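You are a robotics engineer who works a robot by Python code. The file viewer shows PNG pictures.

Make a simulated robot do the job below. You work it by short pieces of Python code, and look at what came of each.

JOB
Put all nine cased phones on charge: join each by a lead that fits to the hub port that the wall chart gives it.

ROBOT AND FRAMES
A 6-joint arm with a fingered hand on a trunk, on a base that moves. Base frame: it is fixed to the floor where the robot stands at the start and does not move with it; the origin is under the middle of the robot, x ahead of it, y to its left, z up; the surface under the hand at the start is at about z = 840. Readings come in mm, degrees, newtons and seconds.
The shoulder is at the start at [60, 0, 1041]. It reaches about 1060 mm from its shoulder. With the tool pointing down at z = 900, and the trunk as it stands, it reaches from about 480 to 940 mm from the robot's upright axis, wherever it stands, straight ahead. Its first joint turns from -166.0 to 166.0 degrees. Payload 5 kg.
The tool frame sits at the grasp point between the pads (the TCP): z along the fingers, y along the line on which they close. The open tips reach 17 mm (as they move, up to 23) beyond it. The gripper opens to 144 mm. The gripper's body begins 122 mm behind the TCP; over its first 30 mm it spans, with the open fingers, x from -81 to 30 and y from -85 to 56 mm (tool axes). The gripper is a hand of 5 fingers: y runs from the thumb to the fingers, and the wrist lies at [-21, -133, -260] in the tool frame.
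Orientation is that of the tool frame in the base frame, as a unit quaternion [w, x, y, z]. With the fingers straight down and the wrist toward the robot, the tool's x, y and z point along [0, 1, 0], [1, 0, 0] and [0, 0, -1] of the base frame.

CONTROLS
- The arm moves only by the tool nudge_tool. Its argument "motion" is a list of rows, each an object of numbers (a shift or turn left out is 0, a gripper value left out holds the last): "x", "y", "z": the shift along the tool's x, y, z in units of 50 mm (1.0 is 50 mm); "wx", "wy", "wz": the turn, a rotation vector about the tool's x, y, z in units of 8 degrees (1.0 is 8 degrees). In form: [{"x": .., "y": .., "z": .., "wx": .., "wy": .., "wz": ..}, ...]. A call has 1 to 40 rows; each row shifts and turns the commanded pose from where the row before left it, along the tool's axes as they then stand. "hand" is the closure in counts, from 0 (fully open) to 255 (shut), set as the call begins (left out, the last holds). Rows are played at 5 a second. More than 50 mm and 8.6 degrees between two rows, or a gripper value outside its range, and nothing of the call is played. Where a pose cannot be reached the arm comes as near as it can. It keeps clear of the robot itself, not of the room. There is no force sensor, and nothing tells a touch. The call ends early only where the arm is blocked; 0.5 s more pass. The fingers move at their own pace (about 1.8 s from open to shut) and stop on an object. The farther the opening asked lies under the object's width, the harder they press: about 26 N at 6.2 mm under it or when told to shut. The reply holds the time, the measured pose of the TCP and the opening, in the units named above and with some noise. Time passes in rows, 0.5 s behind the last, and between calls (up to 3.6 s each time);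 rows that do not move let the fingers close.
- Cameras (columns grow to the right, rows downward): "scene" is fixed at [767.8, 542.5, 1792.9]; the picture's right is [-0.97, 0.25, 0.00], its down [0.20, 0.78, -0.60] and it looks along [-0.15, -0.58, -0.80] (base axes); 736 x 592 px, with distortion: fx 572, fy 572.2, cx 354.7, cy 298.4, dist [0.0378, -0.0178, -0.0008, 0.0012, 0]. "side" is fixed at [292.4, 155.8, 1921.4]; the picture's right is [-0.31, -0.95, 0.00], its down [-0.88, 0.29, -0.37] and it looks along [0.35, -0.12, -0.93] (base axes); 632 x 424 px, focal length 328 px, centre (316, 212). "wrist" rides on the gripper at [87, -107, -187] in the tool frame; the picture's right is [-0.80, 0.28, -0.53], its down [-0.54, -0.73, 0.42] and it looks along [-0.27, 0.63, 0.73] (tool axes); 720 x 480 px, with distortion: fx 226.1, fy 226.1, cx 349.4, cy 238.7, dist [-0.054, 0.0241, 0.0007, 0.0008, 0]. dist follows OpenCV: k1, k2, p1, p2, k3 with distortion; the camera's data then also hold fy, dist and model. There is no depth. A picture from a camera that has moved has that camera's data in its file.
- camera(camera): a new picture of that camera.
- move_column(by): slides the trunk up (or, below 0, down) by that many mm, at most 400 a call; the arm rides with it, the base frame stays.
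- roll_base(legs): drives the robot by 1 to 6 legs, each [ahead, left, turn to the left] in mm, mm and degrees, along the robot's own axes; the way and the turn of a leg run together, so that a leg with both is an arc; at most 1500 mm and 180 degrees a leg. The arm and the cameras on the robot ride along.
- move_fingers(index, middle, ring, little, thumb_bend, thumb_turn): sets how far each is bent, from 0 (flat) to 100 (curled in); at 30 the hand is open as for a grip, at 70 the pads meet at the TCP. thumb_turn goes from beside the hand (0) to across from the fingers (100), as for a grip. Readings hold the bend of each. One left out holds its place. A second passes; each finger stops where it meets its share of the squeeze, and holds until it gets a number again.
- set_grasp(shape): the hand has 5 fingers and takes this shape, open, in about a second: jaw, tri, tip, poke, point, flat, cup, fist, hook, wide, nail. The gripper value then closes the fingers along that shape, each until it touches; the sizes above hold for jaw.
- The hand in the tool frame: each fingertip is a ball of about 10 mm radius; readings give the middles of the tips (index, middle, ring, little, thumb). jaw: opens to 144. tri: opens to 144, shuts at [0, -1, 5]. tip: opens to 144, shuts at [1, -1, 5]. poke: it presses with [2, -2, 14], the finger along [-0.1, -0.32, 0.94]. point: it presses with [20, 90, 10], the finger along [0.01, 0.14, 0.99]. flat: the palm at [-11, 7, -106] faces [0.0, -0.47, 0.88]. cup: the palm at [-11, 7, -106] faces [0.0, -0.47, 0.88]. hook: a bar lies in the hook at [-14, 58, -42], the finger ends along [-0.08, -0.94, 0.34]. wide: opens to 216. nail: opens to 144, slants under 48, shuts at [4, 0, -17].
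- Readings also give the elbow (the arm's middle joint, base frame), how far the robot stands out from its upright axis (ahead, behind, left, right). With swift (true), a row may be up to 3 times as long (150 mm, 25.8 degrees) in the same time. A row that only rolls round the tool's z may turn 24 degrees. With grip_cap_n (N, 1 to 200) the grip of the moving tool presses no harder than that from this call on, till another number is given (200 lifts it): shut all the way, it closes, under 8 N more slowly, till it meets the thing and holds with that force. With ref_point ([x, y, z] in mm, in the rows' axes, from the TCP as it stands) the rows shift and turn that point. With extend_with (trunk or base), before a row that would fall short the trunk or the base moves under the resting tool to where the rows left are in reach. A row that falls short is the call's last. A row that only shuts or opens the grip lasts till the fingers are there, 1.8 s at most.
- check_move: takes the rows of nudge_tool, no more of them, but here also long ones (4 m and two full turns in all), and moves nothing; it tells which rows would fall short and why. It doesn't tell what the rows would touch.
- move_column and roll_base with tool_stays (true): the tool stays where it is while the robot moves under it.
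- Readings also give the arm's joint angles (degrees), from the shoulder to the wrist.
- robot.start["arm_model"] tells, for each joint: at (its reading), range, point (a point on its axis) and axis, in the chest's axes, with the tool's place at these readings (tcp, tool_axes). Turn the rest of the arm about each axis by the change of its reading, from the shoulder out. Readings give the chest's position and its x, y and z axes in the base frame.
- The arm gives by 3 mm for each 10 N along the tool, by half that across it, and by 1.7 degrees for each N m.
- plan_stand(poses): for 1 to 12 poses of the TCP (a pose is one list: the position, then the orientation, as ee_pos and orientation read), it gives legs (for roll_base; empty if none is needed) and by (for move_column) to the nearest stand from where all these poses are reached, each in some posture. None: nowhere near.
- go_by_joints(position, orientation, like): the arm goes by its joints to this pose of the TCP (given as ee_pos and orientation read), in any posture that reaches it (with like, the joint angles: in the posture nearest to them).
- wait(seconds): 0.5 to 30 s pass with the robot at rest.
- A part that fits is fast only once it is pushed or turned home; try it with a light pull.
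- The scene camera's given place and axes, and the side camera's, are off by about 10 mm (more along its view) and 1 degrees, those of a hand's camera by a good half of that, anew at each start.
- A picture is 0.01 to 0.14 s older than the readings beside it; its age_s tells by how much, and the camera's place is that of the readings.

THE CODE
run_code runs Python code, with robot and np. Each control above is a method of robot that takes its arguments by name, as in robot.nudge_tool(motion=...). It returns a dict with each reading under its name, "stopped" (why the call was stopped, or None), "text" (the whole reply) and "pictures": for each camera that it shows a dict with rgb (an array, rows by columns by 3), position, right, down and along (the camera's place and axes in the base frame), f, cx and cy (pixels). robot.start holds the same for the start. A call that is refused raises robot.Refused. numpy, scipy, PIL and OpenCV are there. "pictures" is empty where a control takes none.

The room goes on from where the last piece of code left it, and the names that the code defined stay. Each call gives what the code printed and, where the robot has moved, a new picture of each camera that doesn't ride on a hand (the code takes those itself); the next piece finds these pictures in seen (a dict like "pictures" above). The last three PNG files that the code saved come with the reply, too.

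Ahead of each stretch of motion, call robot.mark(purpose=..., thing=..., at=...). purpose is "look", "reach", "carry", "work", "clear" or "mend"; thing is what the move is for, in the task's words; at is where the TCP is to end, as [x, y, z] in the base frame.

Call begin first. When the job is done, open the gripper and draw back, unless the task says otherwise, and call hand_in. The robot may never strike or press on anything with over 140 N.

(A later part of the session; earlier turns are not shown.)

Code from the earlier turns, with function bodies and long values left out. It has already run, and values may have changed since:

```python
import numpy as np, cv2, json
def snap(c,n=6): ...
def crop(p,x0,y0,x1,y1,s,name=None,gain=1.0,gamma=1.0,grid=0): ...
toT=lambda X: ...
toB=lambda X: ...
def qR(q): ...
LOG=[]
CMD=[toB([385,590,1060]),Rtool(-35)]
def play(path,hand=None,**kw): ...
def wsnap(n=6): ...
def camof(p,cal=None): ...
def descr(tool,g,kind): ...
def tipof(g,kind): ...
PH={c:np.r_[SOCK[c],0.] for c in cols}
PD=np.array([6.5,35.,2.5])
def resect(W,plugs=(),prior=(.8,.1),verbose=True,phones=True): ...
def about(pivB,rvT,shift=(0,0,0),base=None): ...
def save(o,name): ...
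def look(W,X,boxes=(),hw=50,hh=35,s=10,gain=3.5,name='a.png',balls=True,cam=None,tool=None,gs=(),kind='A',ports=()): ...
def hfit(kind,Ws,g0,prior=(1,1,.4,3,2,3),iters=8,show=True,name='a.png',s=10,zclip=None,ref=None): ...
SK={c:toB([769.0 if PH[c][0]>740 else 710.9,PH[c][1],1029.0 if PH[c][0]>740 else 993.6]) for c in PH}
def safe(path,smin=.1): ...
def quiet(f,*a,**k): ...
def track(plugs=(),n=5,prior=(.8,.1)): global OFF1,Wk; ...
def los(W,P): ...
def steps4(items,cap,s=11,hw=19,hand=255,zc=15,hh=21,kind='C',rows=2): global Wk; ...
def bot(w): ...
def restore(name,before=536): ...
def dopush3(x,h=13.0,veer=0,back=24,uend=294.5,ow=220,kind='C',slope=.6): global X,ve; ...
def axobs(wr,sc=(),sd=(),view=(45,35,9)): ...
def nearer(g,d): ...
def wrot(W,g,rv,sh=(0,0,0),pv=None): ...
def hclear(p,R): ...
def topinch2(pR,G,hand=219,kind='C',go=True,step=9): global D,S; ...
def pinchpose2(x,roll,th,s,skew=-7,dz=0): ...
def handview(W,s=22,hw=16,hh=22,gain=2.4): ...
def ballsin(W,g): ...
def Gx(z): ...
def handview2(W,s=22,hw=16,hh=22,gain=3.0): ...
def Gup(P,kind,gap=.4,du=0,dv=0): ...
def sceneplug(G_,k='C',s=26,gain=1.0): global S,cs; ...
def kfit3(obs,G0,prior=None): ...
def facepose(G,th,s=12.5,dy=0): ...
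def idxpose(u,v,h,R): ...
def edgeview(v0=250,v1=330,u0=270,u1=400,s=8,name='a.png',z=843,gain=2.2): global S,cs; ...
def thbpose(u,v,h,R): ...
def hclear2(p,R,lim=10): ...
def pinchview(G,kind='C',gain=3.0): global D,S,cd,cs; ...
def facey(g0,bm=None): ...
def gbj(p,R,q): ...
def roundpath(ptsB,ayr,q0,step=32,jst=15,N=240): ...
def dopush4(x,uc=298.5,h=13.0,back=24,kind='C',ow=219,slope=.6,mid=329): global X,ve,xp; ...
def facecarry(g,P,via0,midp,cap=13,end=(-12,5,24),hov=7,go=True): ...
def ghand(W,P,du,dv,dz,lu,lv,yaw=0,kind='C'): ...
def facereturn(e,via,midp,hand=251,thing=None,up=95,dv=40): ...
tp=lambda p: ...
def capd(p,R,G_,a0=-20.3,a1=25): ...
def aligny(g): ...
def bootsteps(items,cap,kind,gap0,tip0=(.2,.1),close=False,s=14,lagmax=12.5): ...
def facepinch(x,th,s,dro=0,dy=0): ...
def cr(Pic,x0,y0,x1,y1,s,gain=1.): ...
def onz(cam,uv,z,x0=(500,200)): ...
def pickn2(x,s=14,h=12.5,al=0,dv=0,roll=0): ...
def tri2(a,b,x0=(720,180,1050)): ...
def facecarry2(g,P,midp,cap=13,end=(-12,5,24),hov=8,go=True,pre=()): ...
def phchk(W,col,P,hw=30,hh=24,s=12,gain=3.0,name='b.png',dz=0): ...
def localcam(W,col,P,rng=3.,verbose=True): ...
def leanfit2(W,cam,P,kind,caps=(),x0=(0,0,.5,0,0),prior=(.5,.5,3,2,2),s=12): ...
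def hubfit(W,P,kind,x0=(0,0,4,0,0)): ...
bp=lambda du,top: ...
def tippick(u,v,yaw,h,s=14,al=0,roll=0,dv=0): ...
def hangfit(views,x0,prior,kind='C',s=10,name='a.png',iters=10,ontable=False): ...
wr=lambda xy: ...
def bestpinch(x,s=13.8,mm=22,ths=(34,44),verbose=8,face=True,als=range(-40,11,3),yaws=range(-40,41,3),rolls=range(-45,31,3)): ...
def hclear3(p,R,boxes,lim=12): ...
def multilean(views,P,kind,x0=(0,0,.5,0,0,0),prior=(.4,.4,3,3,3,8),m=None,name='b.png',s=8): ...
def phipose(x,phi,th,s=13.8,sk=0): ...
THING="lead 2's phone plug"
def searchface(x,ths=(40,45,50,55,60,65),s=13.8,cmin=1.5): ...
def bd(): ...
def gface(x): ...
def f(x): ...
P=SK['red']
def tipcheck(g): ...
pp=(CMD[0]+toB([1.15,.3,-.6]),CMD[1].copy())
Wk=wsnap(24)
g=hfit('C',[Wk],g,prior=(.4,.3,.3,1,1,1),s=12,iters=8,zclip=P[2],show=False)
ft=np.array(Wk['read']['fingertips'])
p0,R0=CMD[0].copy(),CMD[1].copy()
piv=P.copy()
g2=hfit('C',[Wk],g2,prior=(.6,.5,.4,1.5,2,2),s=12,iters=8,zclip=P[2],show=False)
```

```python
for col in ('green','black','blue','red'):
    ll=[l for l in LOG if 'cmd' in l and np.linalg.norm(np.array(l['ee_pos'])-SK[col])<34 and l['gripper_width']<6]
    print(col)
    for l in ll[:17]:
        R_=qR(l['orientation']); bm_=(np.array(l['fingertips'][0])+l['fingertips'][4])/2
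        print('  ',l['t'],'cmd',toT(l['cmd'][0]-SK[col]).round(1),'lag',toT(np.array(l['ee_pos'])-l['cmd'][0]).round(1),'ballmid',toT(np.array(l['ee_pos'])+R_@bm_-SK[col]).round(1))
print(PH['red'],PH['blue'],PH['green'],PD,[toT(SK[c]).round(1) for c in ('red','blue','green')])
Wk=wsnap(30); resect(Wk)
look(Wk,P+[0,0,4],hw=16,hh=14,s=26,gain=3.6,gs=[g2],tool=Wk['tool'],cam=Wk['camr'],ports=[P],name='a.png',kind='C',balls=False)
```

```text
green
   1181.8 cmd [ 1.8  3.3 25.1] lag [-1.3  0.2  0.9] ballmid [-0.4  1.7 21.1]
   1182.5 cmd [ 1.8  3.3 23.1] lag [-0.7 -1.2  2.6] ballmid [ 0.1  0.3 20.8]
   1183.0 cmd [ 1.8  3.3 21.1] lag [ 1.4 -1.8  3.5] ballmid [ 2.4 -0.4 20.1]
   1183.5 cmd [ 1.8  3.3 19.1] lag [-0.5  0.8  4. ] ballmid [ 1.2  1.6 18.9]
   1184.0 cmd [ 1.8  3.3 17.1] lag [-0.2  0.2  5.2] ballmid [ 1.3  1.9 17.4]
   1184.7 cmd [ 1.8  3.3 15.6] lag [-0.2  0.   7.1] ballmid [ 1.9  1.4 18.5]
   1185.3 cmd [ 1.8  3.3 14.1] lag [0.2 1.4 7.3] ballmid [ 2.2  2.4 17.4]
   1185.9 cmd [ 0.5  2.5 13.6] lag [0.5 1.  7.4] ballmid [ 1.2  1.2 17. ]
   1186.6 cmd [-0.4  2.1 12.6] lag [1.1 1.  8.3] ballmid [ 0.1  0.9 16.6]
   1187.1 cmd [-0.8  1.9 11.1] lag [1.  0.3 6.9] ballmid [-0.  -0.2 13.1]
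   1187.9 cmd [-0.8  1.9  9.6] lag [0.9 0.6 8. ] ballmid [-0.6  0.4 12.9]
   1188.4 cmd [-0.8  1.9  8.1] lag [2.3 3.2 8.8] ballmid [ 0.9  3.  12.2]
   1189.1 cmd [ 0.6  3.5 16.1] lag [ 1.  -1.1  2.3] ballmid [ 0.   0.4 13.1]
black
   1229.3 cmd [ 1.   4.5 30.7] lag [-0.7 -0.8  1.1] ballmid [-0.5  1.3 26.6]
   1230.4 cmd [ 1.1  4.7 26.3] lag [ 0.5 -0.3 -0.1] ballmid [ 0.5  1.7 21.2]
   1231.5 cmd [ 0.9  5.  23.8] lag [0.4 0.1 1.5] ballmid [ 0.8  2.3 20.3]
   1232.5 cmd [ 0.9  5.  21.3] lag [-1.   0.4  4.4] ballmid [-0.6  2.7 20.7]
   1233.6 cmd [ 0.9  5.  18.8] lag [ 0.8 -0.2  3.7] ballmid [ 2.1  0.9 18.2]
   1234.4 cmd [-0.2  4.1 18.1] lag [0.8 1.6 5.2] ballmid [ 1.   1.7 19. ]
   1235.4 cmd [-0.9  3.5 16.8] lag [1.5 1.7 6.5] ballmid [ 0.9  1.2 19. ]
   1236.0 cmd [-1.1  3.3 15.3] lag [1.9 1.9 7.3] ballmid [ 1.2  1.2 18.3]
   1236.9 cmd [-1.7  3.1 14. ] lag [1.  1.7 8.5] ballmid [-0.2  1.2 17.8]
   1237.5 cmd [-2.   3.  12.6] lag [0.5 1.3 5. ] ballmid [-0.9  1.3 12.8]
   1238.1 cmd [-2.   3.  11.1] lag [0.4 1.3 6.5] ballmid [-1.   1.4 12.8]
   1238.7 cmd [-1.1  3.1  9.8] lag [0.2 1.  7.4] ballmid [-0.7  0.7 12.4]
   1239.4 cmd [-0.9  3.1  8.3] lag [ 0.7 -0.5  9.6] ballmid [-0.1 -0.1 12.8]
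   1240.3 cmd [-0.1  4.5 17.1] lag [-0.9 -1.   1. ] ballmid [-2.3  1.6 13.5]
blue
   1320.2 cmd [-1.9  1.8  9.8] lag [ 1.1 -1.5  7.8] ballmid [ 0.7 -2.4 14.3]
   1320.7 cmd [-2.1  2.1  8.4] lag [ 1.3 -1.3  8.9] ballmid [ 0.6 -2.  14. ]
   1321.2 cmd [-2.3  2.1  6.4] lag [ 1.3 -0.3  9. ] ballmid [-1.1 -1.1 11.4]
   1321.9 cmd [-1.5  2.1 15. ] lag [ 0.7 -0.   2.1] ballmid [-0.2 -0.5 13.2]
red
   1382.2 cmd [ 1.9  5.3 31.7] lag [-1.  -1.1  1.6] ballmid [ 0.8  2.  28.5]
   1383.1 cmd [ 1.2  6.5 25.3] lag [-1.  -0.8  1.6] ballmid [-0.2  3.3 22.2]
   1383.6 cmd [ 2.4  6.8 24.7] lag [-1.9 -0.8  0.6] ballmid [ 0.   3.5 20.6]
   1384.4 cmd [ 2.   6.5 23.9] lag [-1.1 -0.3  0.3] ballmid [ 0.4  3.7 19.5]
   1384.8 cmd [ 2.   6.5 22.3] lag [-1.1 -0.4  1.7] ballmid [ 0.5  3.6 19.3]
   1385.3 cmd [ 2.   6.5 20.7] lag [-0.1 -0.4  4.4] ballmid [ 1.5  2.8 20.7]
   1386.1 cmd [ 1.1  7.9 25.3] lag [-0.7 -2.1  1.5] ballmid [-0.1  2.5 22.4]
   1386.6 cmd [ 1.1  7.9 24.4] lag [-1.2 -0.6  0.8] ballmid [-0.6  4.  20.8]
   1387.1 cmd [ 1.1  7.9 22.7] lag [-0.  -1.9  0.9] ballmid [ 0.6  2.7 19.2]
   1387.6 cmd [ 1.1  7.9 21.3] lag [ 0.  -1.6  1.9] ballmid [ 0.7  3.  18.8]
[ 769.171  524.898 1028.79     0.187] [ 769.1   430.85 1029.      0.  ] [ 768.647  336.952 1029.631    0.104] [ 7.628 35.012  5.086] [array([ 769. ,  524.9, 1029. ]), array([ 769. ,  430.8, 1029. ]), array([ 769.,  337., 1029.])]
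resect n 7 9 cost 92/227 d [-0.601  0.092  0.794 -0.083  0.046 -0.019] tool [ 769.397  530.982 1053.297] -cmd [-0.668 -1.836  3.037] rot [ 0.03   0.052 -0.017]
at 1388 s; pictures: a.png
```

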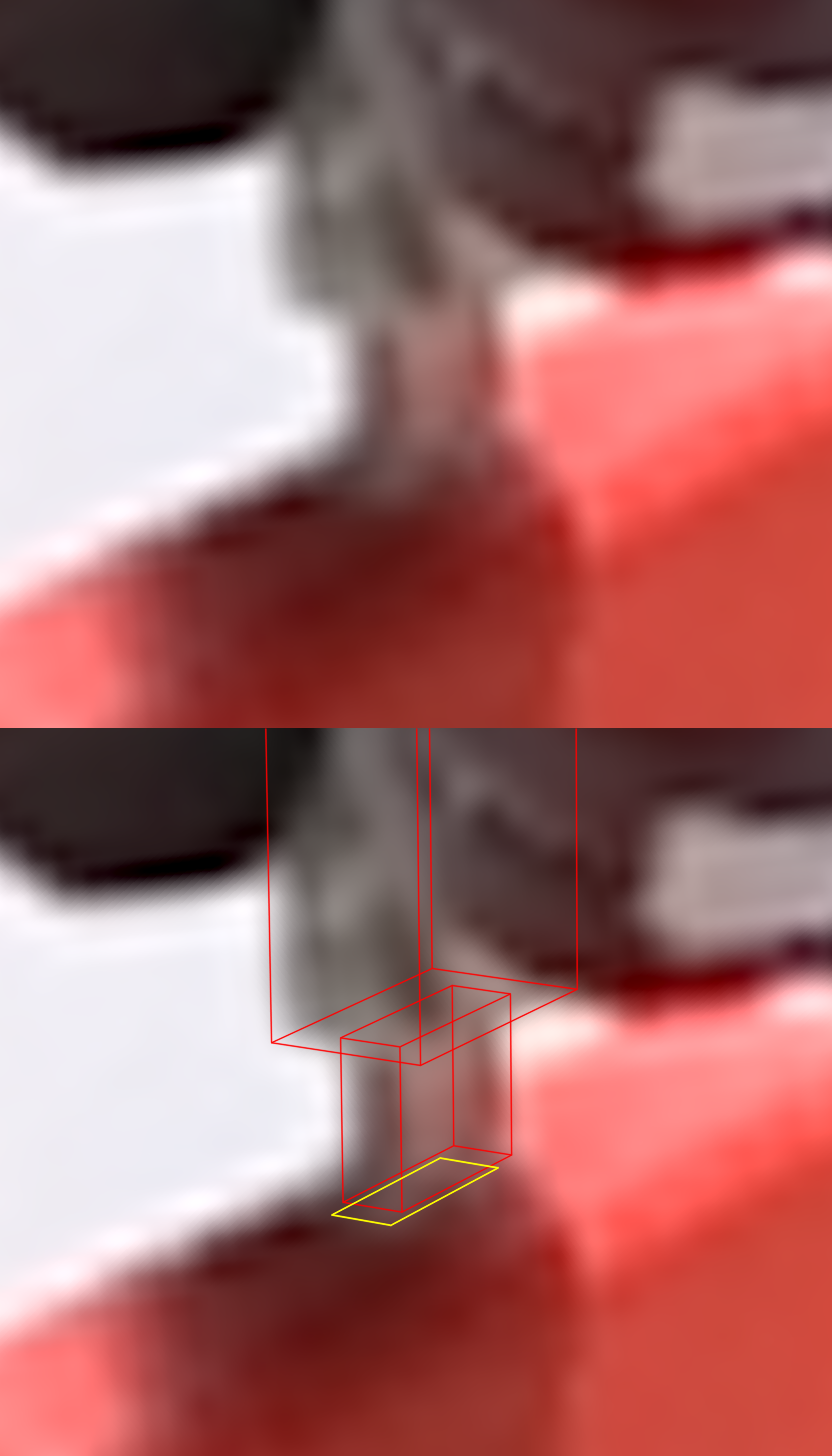

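```python
steps4([((-1.5,1.1,-5),(0,0,0)),((-1.9,.9,-6.5),(0,0,0)),((-2.3,.7,-8),(0,0,0))],14.5,s=15,hw=17,hh=18,zc=10,rows=1)
g2=hfit('C',[Wk],g2,prior=(.8,.6,.5,2,3,3),s=12,iters=8,zclip=P[2],show=False); descr(Wk['tool'],g2,'C'); tipcheck(g2)
```

```text
(-1.5, 1.1, -5) (0, 0, 0) t 1387.9 z 1053.1 lag [-0.9 -1.5  4.5] w 2.6 [ 2.3 10.1  6.3] [ -0.5 -11.7   4.4] balls [10.5  3.4 19. ] [-11.5   2.9  20.5]
(-1.9, 0.9, -6.5) (0, 0, 0) t 1388.3 z 1052.5 lag [-0.5 -1.1  5.3] w 3.1 [ 2.3 10.1  6.3] [  0.5 -12.7   3. ] balls [10.5  3.6 18.4] [-12.5   4.7  20. ]
(-2.3, 0.7, -8) (0, 0, 0) t 1388.6 z 1052.3 lag [-0.1 -1.   6.6] w 3.8 [ 2.3 10.1  6.3] [  0.5 -12.7   3. ] balls [10.6  3.6 18.2] [-12.4   4.7  19.7]
hfit d [ 0.469 -0.043  0.093 -0.623 -0.131  0.438] cost 1.08 tip [13.071 -3.197 19.416] balls [-0.4 -2.6 11.5] [  0.9  -3.3 -11.6]
   centre [ 768.031  526.062 1047.664] tip [ 767.826  526.168 1029.265] axis [  1.1  -0.6 100. ] wide [  -2.2 -100.    -0.6]
global [-1.17  1.27  0.27] local [-0.07 -0.16 -0.84] lat 0.39 0.14
at 1389 s; pictures: scene, side, a.png
```

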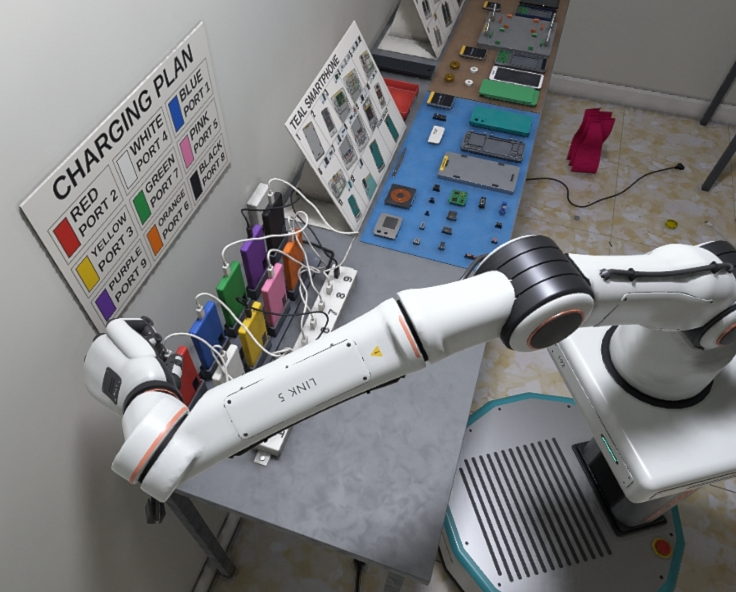

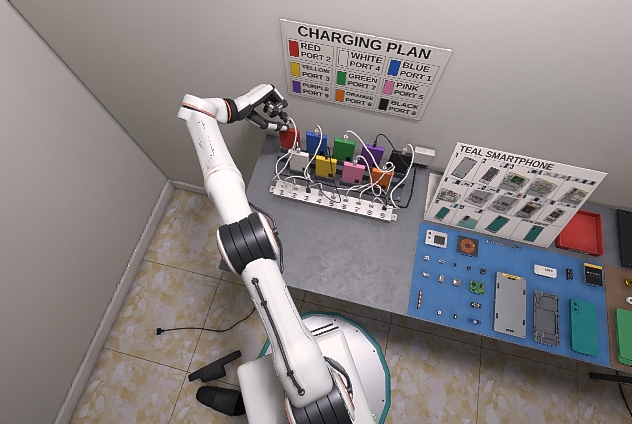

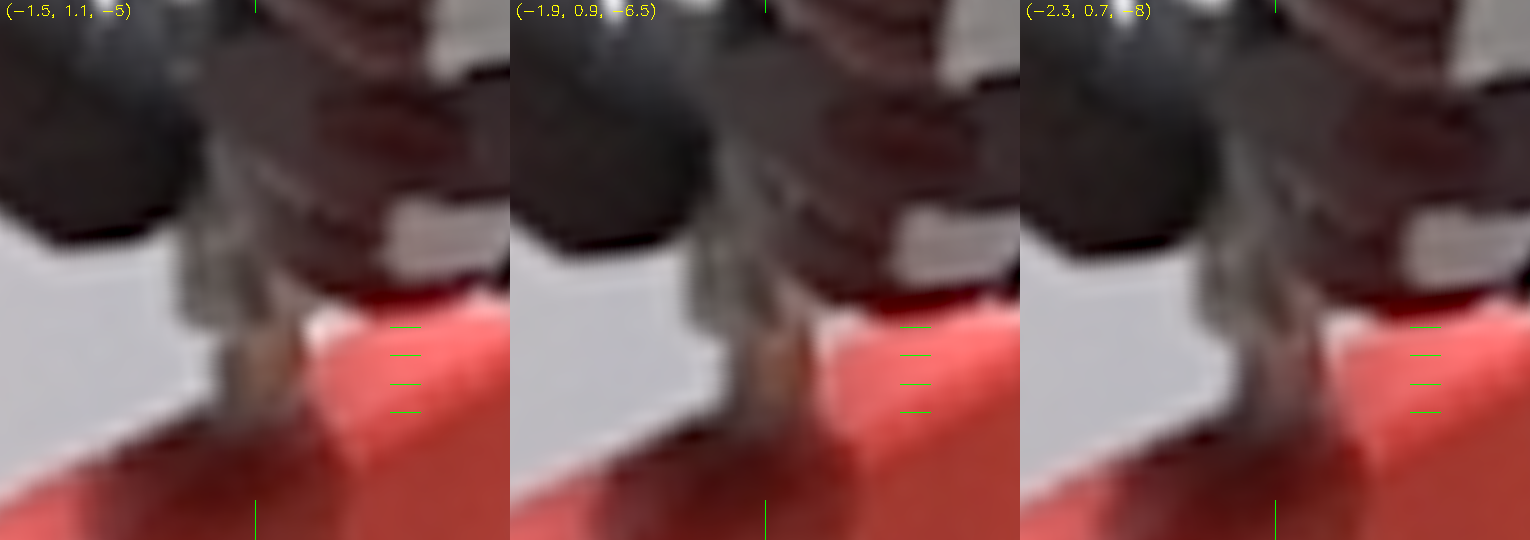

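```python
steps4([((-2.7,.3,-9.3),(0,0,0)),((-3.1,-.1,-10.5),(0,0,0)),((-3.3,-.4,-11.6),(0,0,0))],16,s=15,hw=17,hh=18,zc=10,rows=1)
g2=hfit('C',[Wk],g2,prior=(.8,.6,.5,2,3,3),s=12,iters=8,zclip=P[2],show=False); descr(Wk['tool'],g2,'C'); tipcheck(g2)
```

```text
(-2.7, 0.3, -9.3) (0, 0, 0) t 1389.2 z 1051.7 lag [-0.2 -0.2  7.3] w 3.5 [ 3.1 11.2  6.2] [  0.  -11.    3.1] balls [11.2  4.5 17.2] [-11.3   4.6  19.6]
(-3.1, -0.1, -10.5) (0, 0, 0) t 1389.8 z 1051.4 lag [0.2 0.2 8.2] w 3.5 [ 3.6 10.7  5.8] [  0.  -11.    3.1] balls [10.8  5.2 16.8] [-11.2   4.7  19.3]
(-3.3, -0.4, -11.6) (0, 0, 0) t 1390.3 z 1050.8 lag [0.1 0.9 8.7] w 3.5 [ 3.6 10.7  5.8] [ -1.  -11.2   3.5] balls [10.5  5.6 16.2] [-11.8   4.   19.1]
hfit d [ 0.629 -0.008  0.17   0.169  1.589  0.265] cost 0.88 tip [12.707 -2.456 18.976] balls [-1.9 -3.8 11.9] [  1.5  -2.  -10.2]
   centre [ 767.436  526.821 1046.796] tip [ 767.831  527.018 1028.401] axis [ -2.1  -1.1 100. ] wide [  -1.8 -100.    -1.1]
global [-1.17  2.12 -0.6 ] local [ 0.42 -0.01 -1.99] lat -0.05 -0.36
at 1390 s; pictures: scene, side, a.png
```

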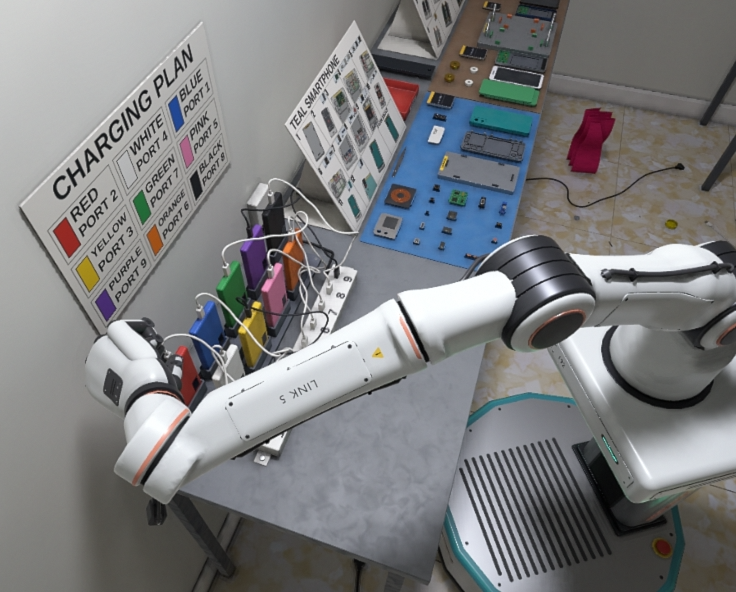

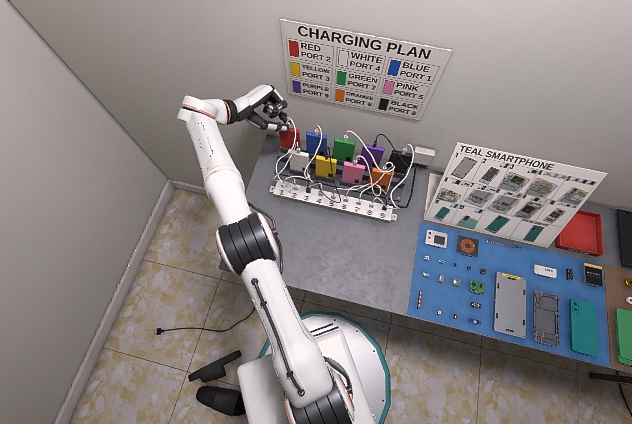

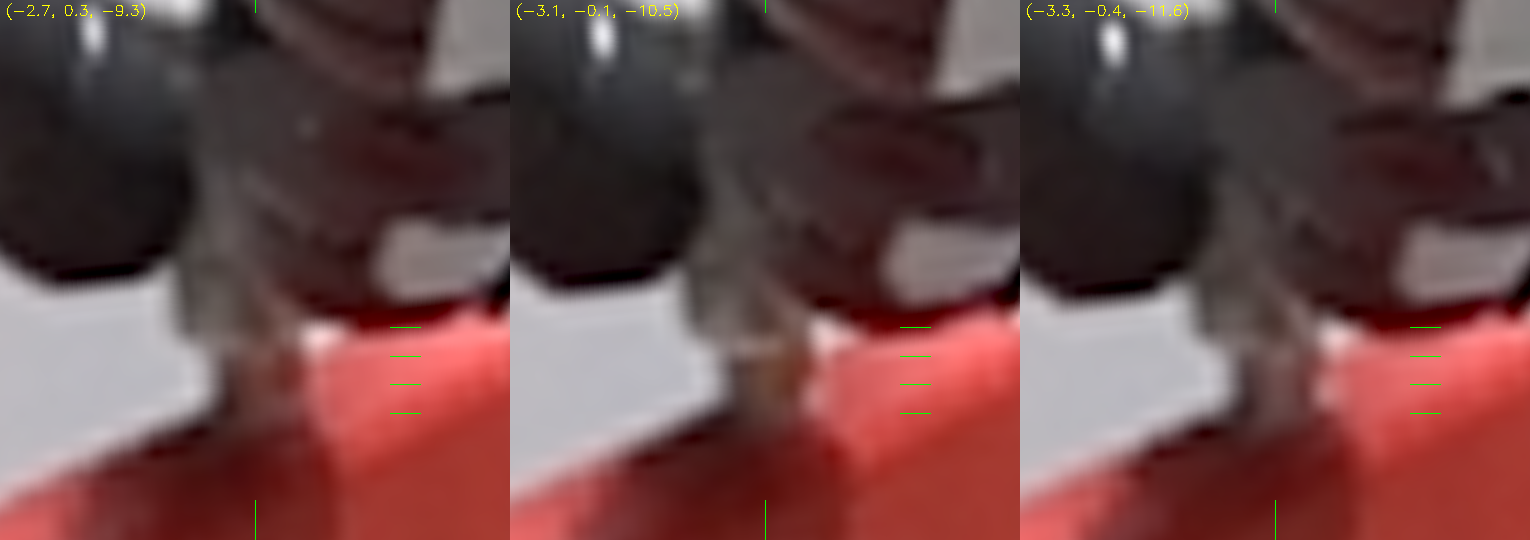

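```python
steps4([((-3.3,-1.6,-11.8),(0,0,0)),((-3.3,-2.6,-12.4),(0,0,0))],17.5,s=15,hw=17,hh=18,zc=10,rows=1)
g2=hfit('C',[Wk],g2,prior=(.8,.6,.5,2,3,3),s=12,iters=8,zclip=P[2],show=False); descr(Wk['tool'],g2,'C'); tipcheck(g2)
```

```text
(-3.3, -1.6, -11.8) (0, 0, 0) t 1391.0 z 1050.7 lag [-0.1  1.6  8.8] w 3.5 [ 2.7 10.8  5.7] [ -1.  -11.2   3.5] balls [10.3  4.5 16.8] [-12.    3.5  19. ]
(-3.3, -2.6, -12.4) (0, 0, 0) t 1391.4 z 1050.6 lag [-0.1  2.5  9.3] w 3.5 [ 2.7 10.8  5.7] [ -1.  -11.2   3.5] balls [10.2  4.5 16.8] [-12.1   3.5  18.9]
hfit d [ 0.992 -0.063  0.102 -0.359  0.889  0.885] cost 1.01 tip [12.222 -1.989 18.075] balls [-2.4 -3.3 11.8] [  0.6  -1.8 -10.3]
   centre [ 767.256  526.309 1047.608] tip [ 767.927  526.81  1029.227] axis [-3.6 -2.7 99.9] wide [ -2.2 -99.9  -2.8]
global [-1.07  1.91  0.23] local [ 0.56 -0.32 -1.29] lat -0.03 -0.32
at 1391 s; pictures: scene, side, a.png
```

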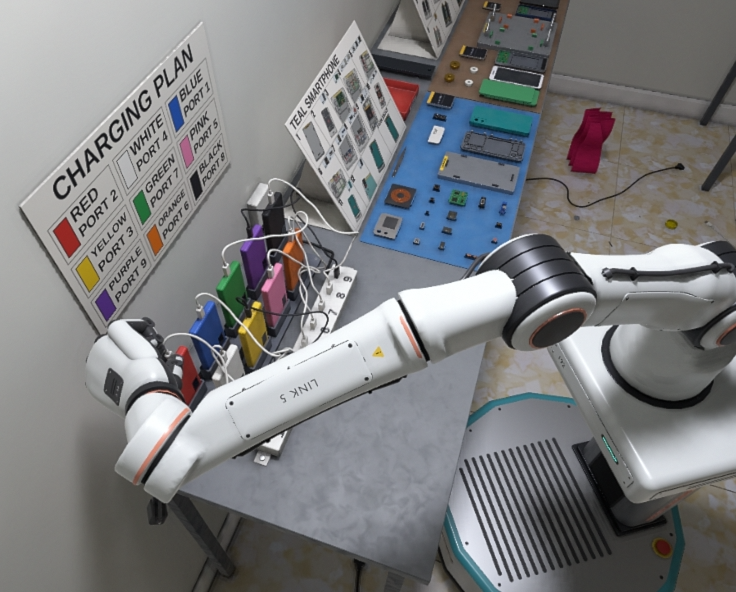

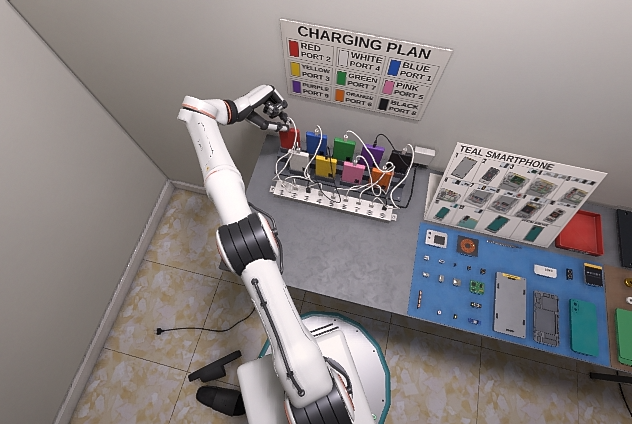

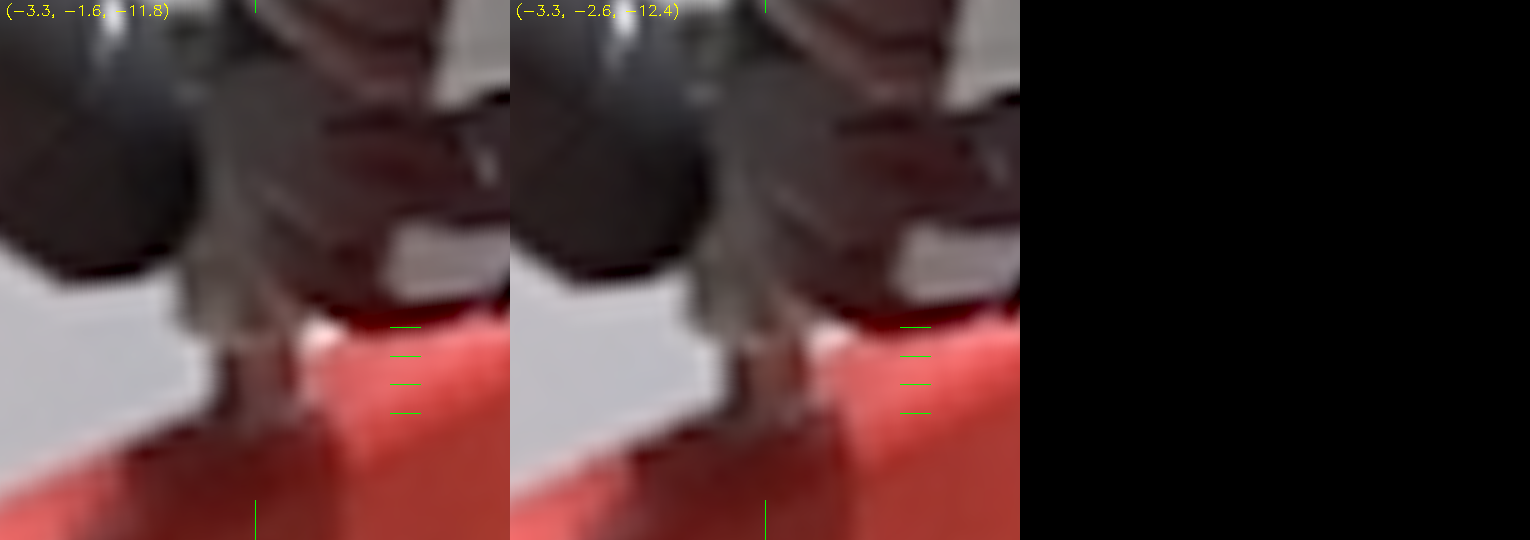

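```python
steps4([((-3.1,-.2,-11.4),(0,0,0)),((-3.0,1.3,-11.4),(0,0,0)),((-3.0,2.3,-11.6),(0,0,0))],17.5,s=15,hw=17,hh=18,zc=10,rows=1)
g2=hfit('C',[Wk],g2,prior=(.8,.6,.5,2,3,3),s=12,iters=8,zclip=P[2],show=False); descr(Wk['tool'],g2,'C'); tipcheck(g2)
```

```text
(-3.1, -0.2, -11.4) (0, 0, 0) t 1391.9 z 1050.3 lag [0.1 1.  8. ] w 3.5 [ 2.7 10.8  5.7] [ -1.  -11.2   3.5] balls [10.6  5.3 16.5] [-11.7   4.3  18.6]
(-3.0, 1.3, -11.4) (0, 0, 0) t 1392.4 z 1050.0 lag [-0.   0.4  7.8] w 3.6 [ 2.7 10.8  5.7] [ -1.  -11.2   3.5] balls [10.6  6.2 16.2] [-11.7   5.2  18.4]
(-3.0, 2.3, -11.6) (0, 0, 0) t 1393.1 z 1049.6 lag [-0.   0.   7.5] w 3.6 [ 2.7 10.8  5.7] [ -1.  -11.2   3.5] balls [10.6  6.9 15.7] [-11.7   5.9  17.9]
hfit d [ 0.326  0.252 -0.236  0.062 -2.058 -0.951] cost 1.10 tip [11.578 -2.881 18.213] balls [-2.2 -3.6 12.2] [ -0.   -2.1 -10.1]
   centre [ 767.381  528.445 1046.916] tip [ 767.345  528.593 1028.516] axis [  0.2  -0.8 100. ] wide [  -2.4 -100.    -0.8]
global [-1.65  3.69 -0.48] local [-0.55  2.18 -1.56] lat -0.39 -0.61
at 1393 s; pictures: scene, side, a.png
```

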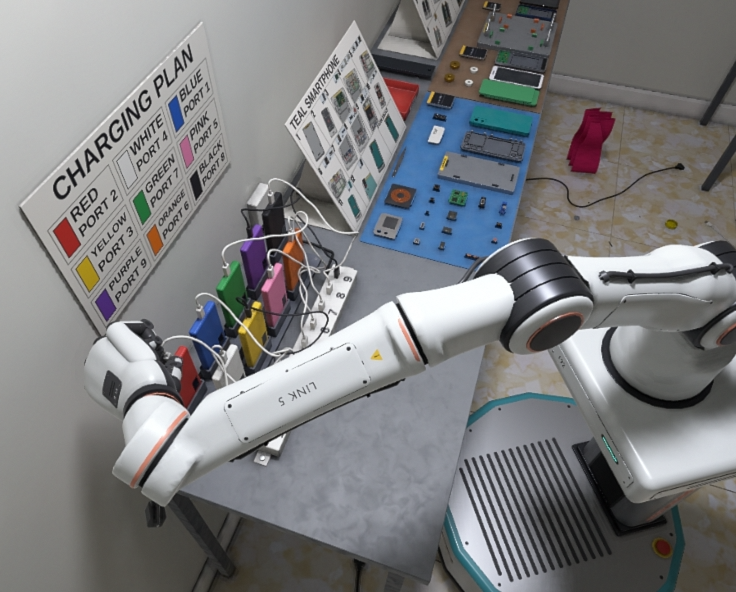

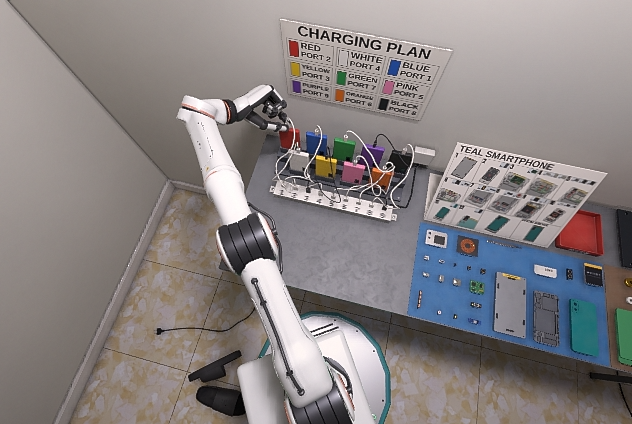

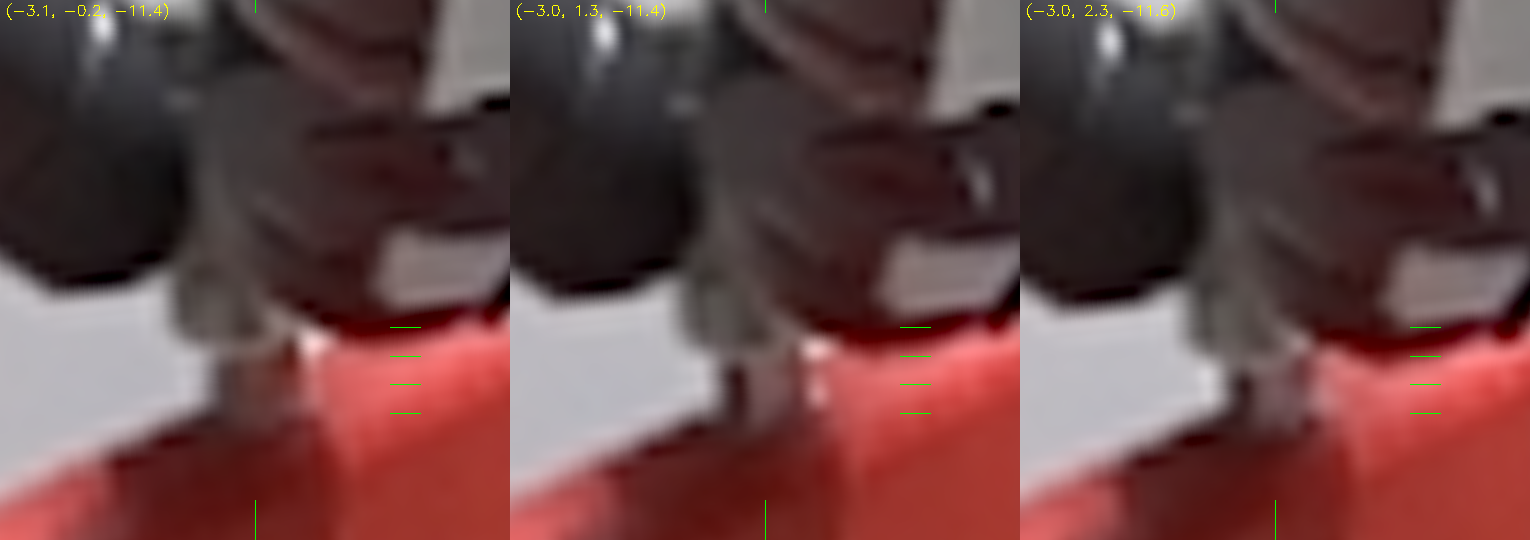

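```python
steps4([((-3.2,-.2,-12.4),(0,0,0)),((-3.5,-.7,-13.8),(0,0,0)),((-3.8,-1.1,-15),(0,0,0))],20,s=15,hw=17,hh=18,zc=10,rows=1)
g2=hfit('C',[Wk],g2,prior=(.8,.6,.5,2,3,3),s=12,iters=8,zclip=P[2],show=False); descr(Wk['tool'],g2,'C'); tipcheck(g2)
```

```text
(-3.2, -0.2, -12.4) (0, 0, 0) t 1393.8 z 1048.5 lag [0.  1.9 7.2] w 2.1 [ 5.7 11.1  7.5] [  1.2 -10.9   3.5] balls [11.1  7.  11.2] [-11.4   6.7  15.2]
(-3.5, -0.7, -13.8) (0, 0, 0) t 1394.6 z 1042.3 lag [-0.5 -1.3  2.5] w 2.7 [5.  4.7 5. ] [-3.3 -8.   2.3] balls [3.6 4.6 6.7] [-9.7  0.9 13.5]
(-3.8, -1.1, -15) (0, 0, 0) t 1396.8 z 1044.7 lag [ 0.8 -3.5  6. ] w 1.2 [6.8 5.4 5.2] [-1.7 -4.7  2.2] balls [5.5 3.  7.7] [-5.3 -0.6 15. ]
hfit d [ 0.063 -0.006  0.038 -0.067  0.28   0.123] cost 0.05 tip [11.568 -2.747 18.148] balls [-5.5 -6.6  6.9] [ 1.9 -2.7 -3.8]
   centre [ 767.415  521.477 1042.075] tip [ 767.45   521.701 1023.677] axis [ -0.2  -1.2 100. ] wide [  -2.8 -100.    -1.2]
global [-1.55 -3.2  -5.32] local [-0.21 -5.   -6.54] lat 2.95 2.71
at 1397 s; pictures: scene, side, a.png
```

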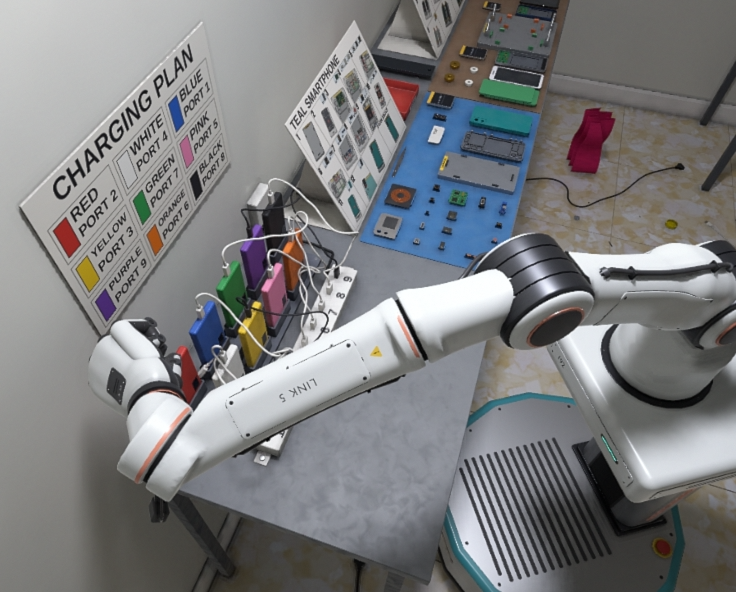

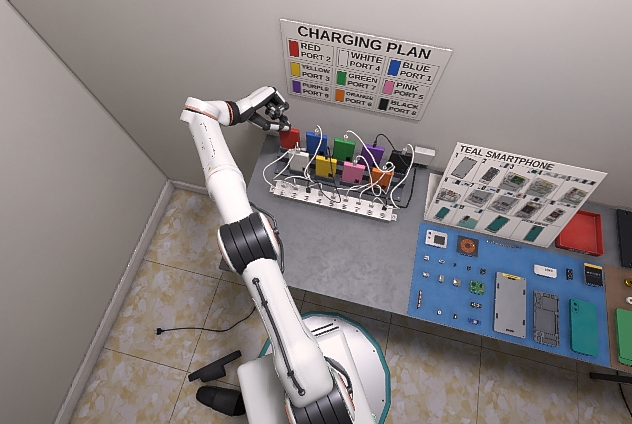

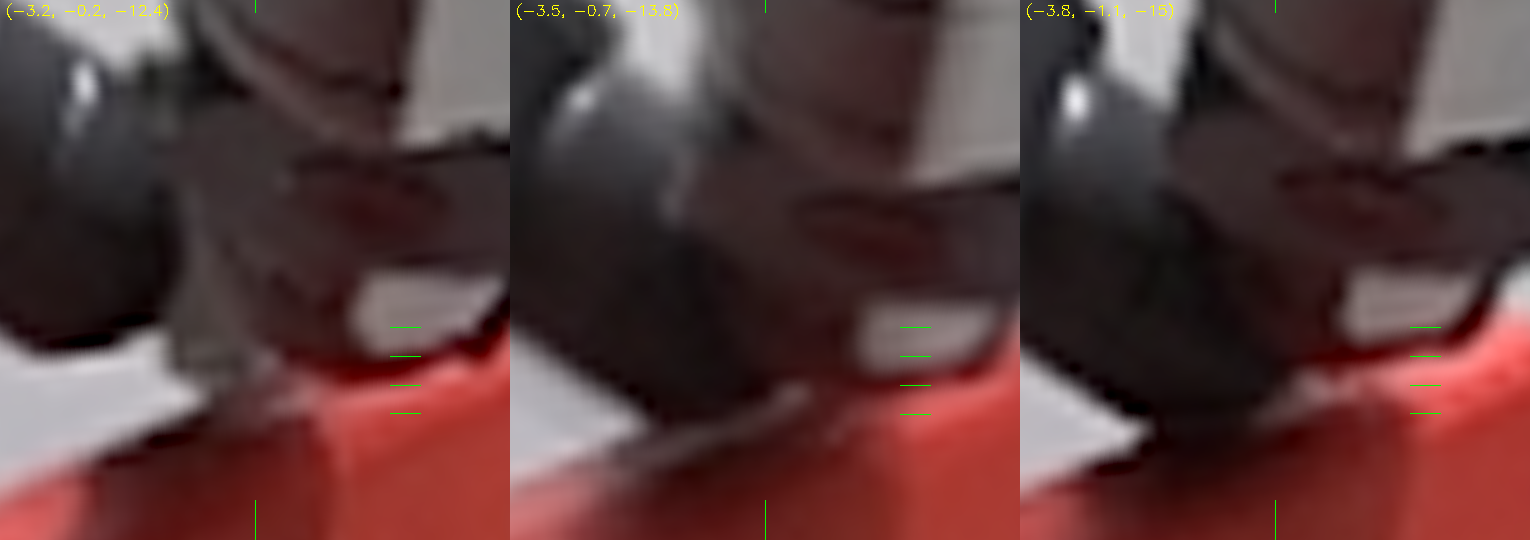

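```python
c0=CMD[0].copy()
robot.mark(purpose='mend',thing=THING,at=list(c0+toB([-6,22,60])))
play(safe([(c0+toB([0,0,10]),CMD[1]),(c0+toB([0,5,28]),CMD[1]),(c0+toB([-3,14,48]),CMD[1]),(c0+toB([-6,22,60]),CMD[1])]),hand=236,grip_cap_n=8)
track(n=20); S=snap('scene',16); cs=camof(S); D=snap('side',12); cd=camof(D)
save(crop(Wk,60,100,480,460,3.6,gain=2.0,grid=20),'a.png')
save(np.hstack([crop(S,140,290,340,470,5,grid=20),crop(D,255,110,355,230,7.5,grid=10)]),'b.png')
```

```text
rows 4 jstep 3 smin 0.17 [  -8.   59.   40.  142.  -94. -113.] [  -6.   60.   48.  147.  -88. -110.] cam z 1103
t 1398.1 T [ 761.588  550.588 1099.5  ] alpha 4.8 y [0.997 0.002 0.082] w 10.0 stop None q [-7.6, 59.3, 0.0, 40.7, 146.6, -93.7, -113.6] chest [119.0, 181.6, 1168.4]
   n 4 cmd [ 761.565  552.618 1098.659] meas-cmd [ 0.023 -2.03   0.841] rot [0.219 0.209 0.038] tips [0.8, 15.0, 5.7] [-0.3, -17.0, 5.4]
resect n 9 9 cost 80/251 d [-0.93  -0.431 -0.039 -0.02   0.013  0.1  ] tool [ 760.576  550.14  1099.461] -cmd [-0.989 -2.477  0.802] rot [0.119 0.151 0.031]
at 1398 s; pictures: scene, side, a.png, b.png
```

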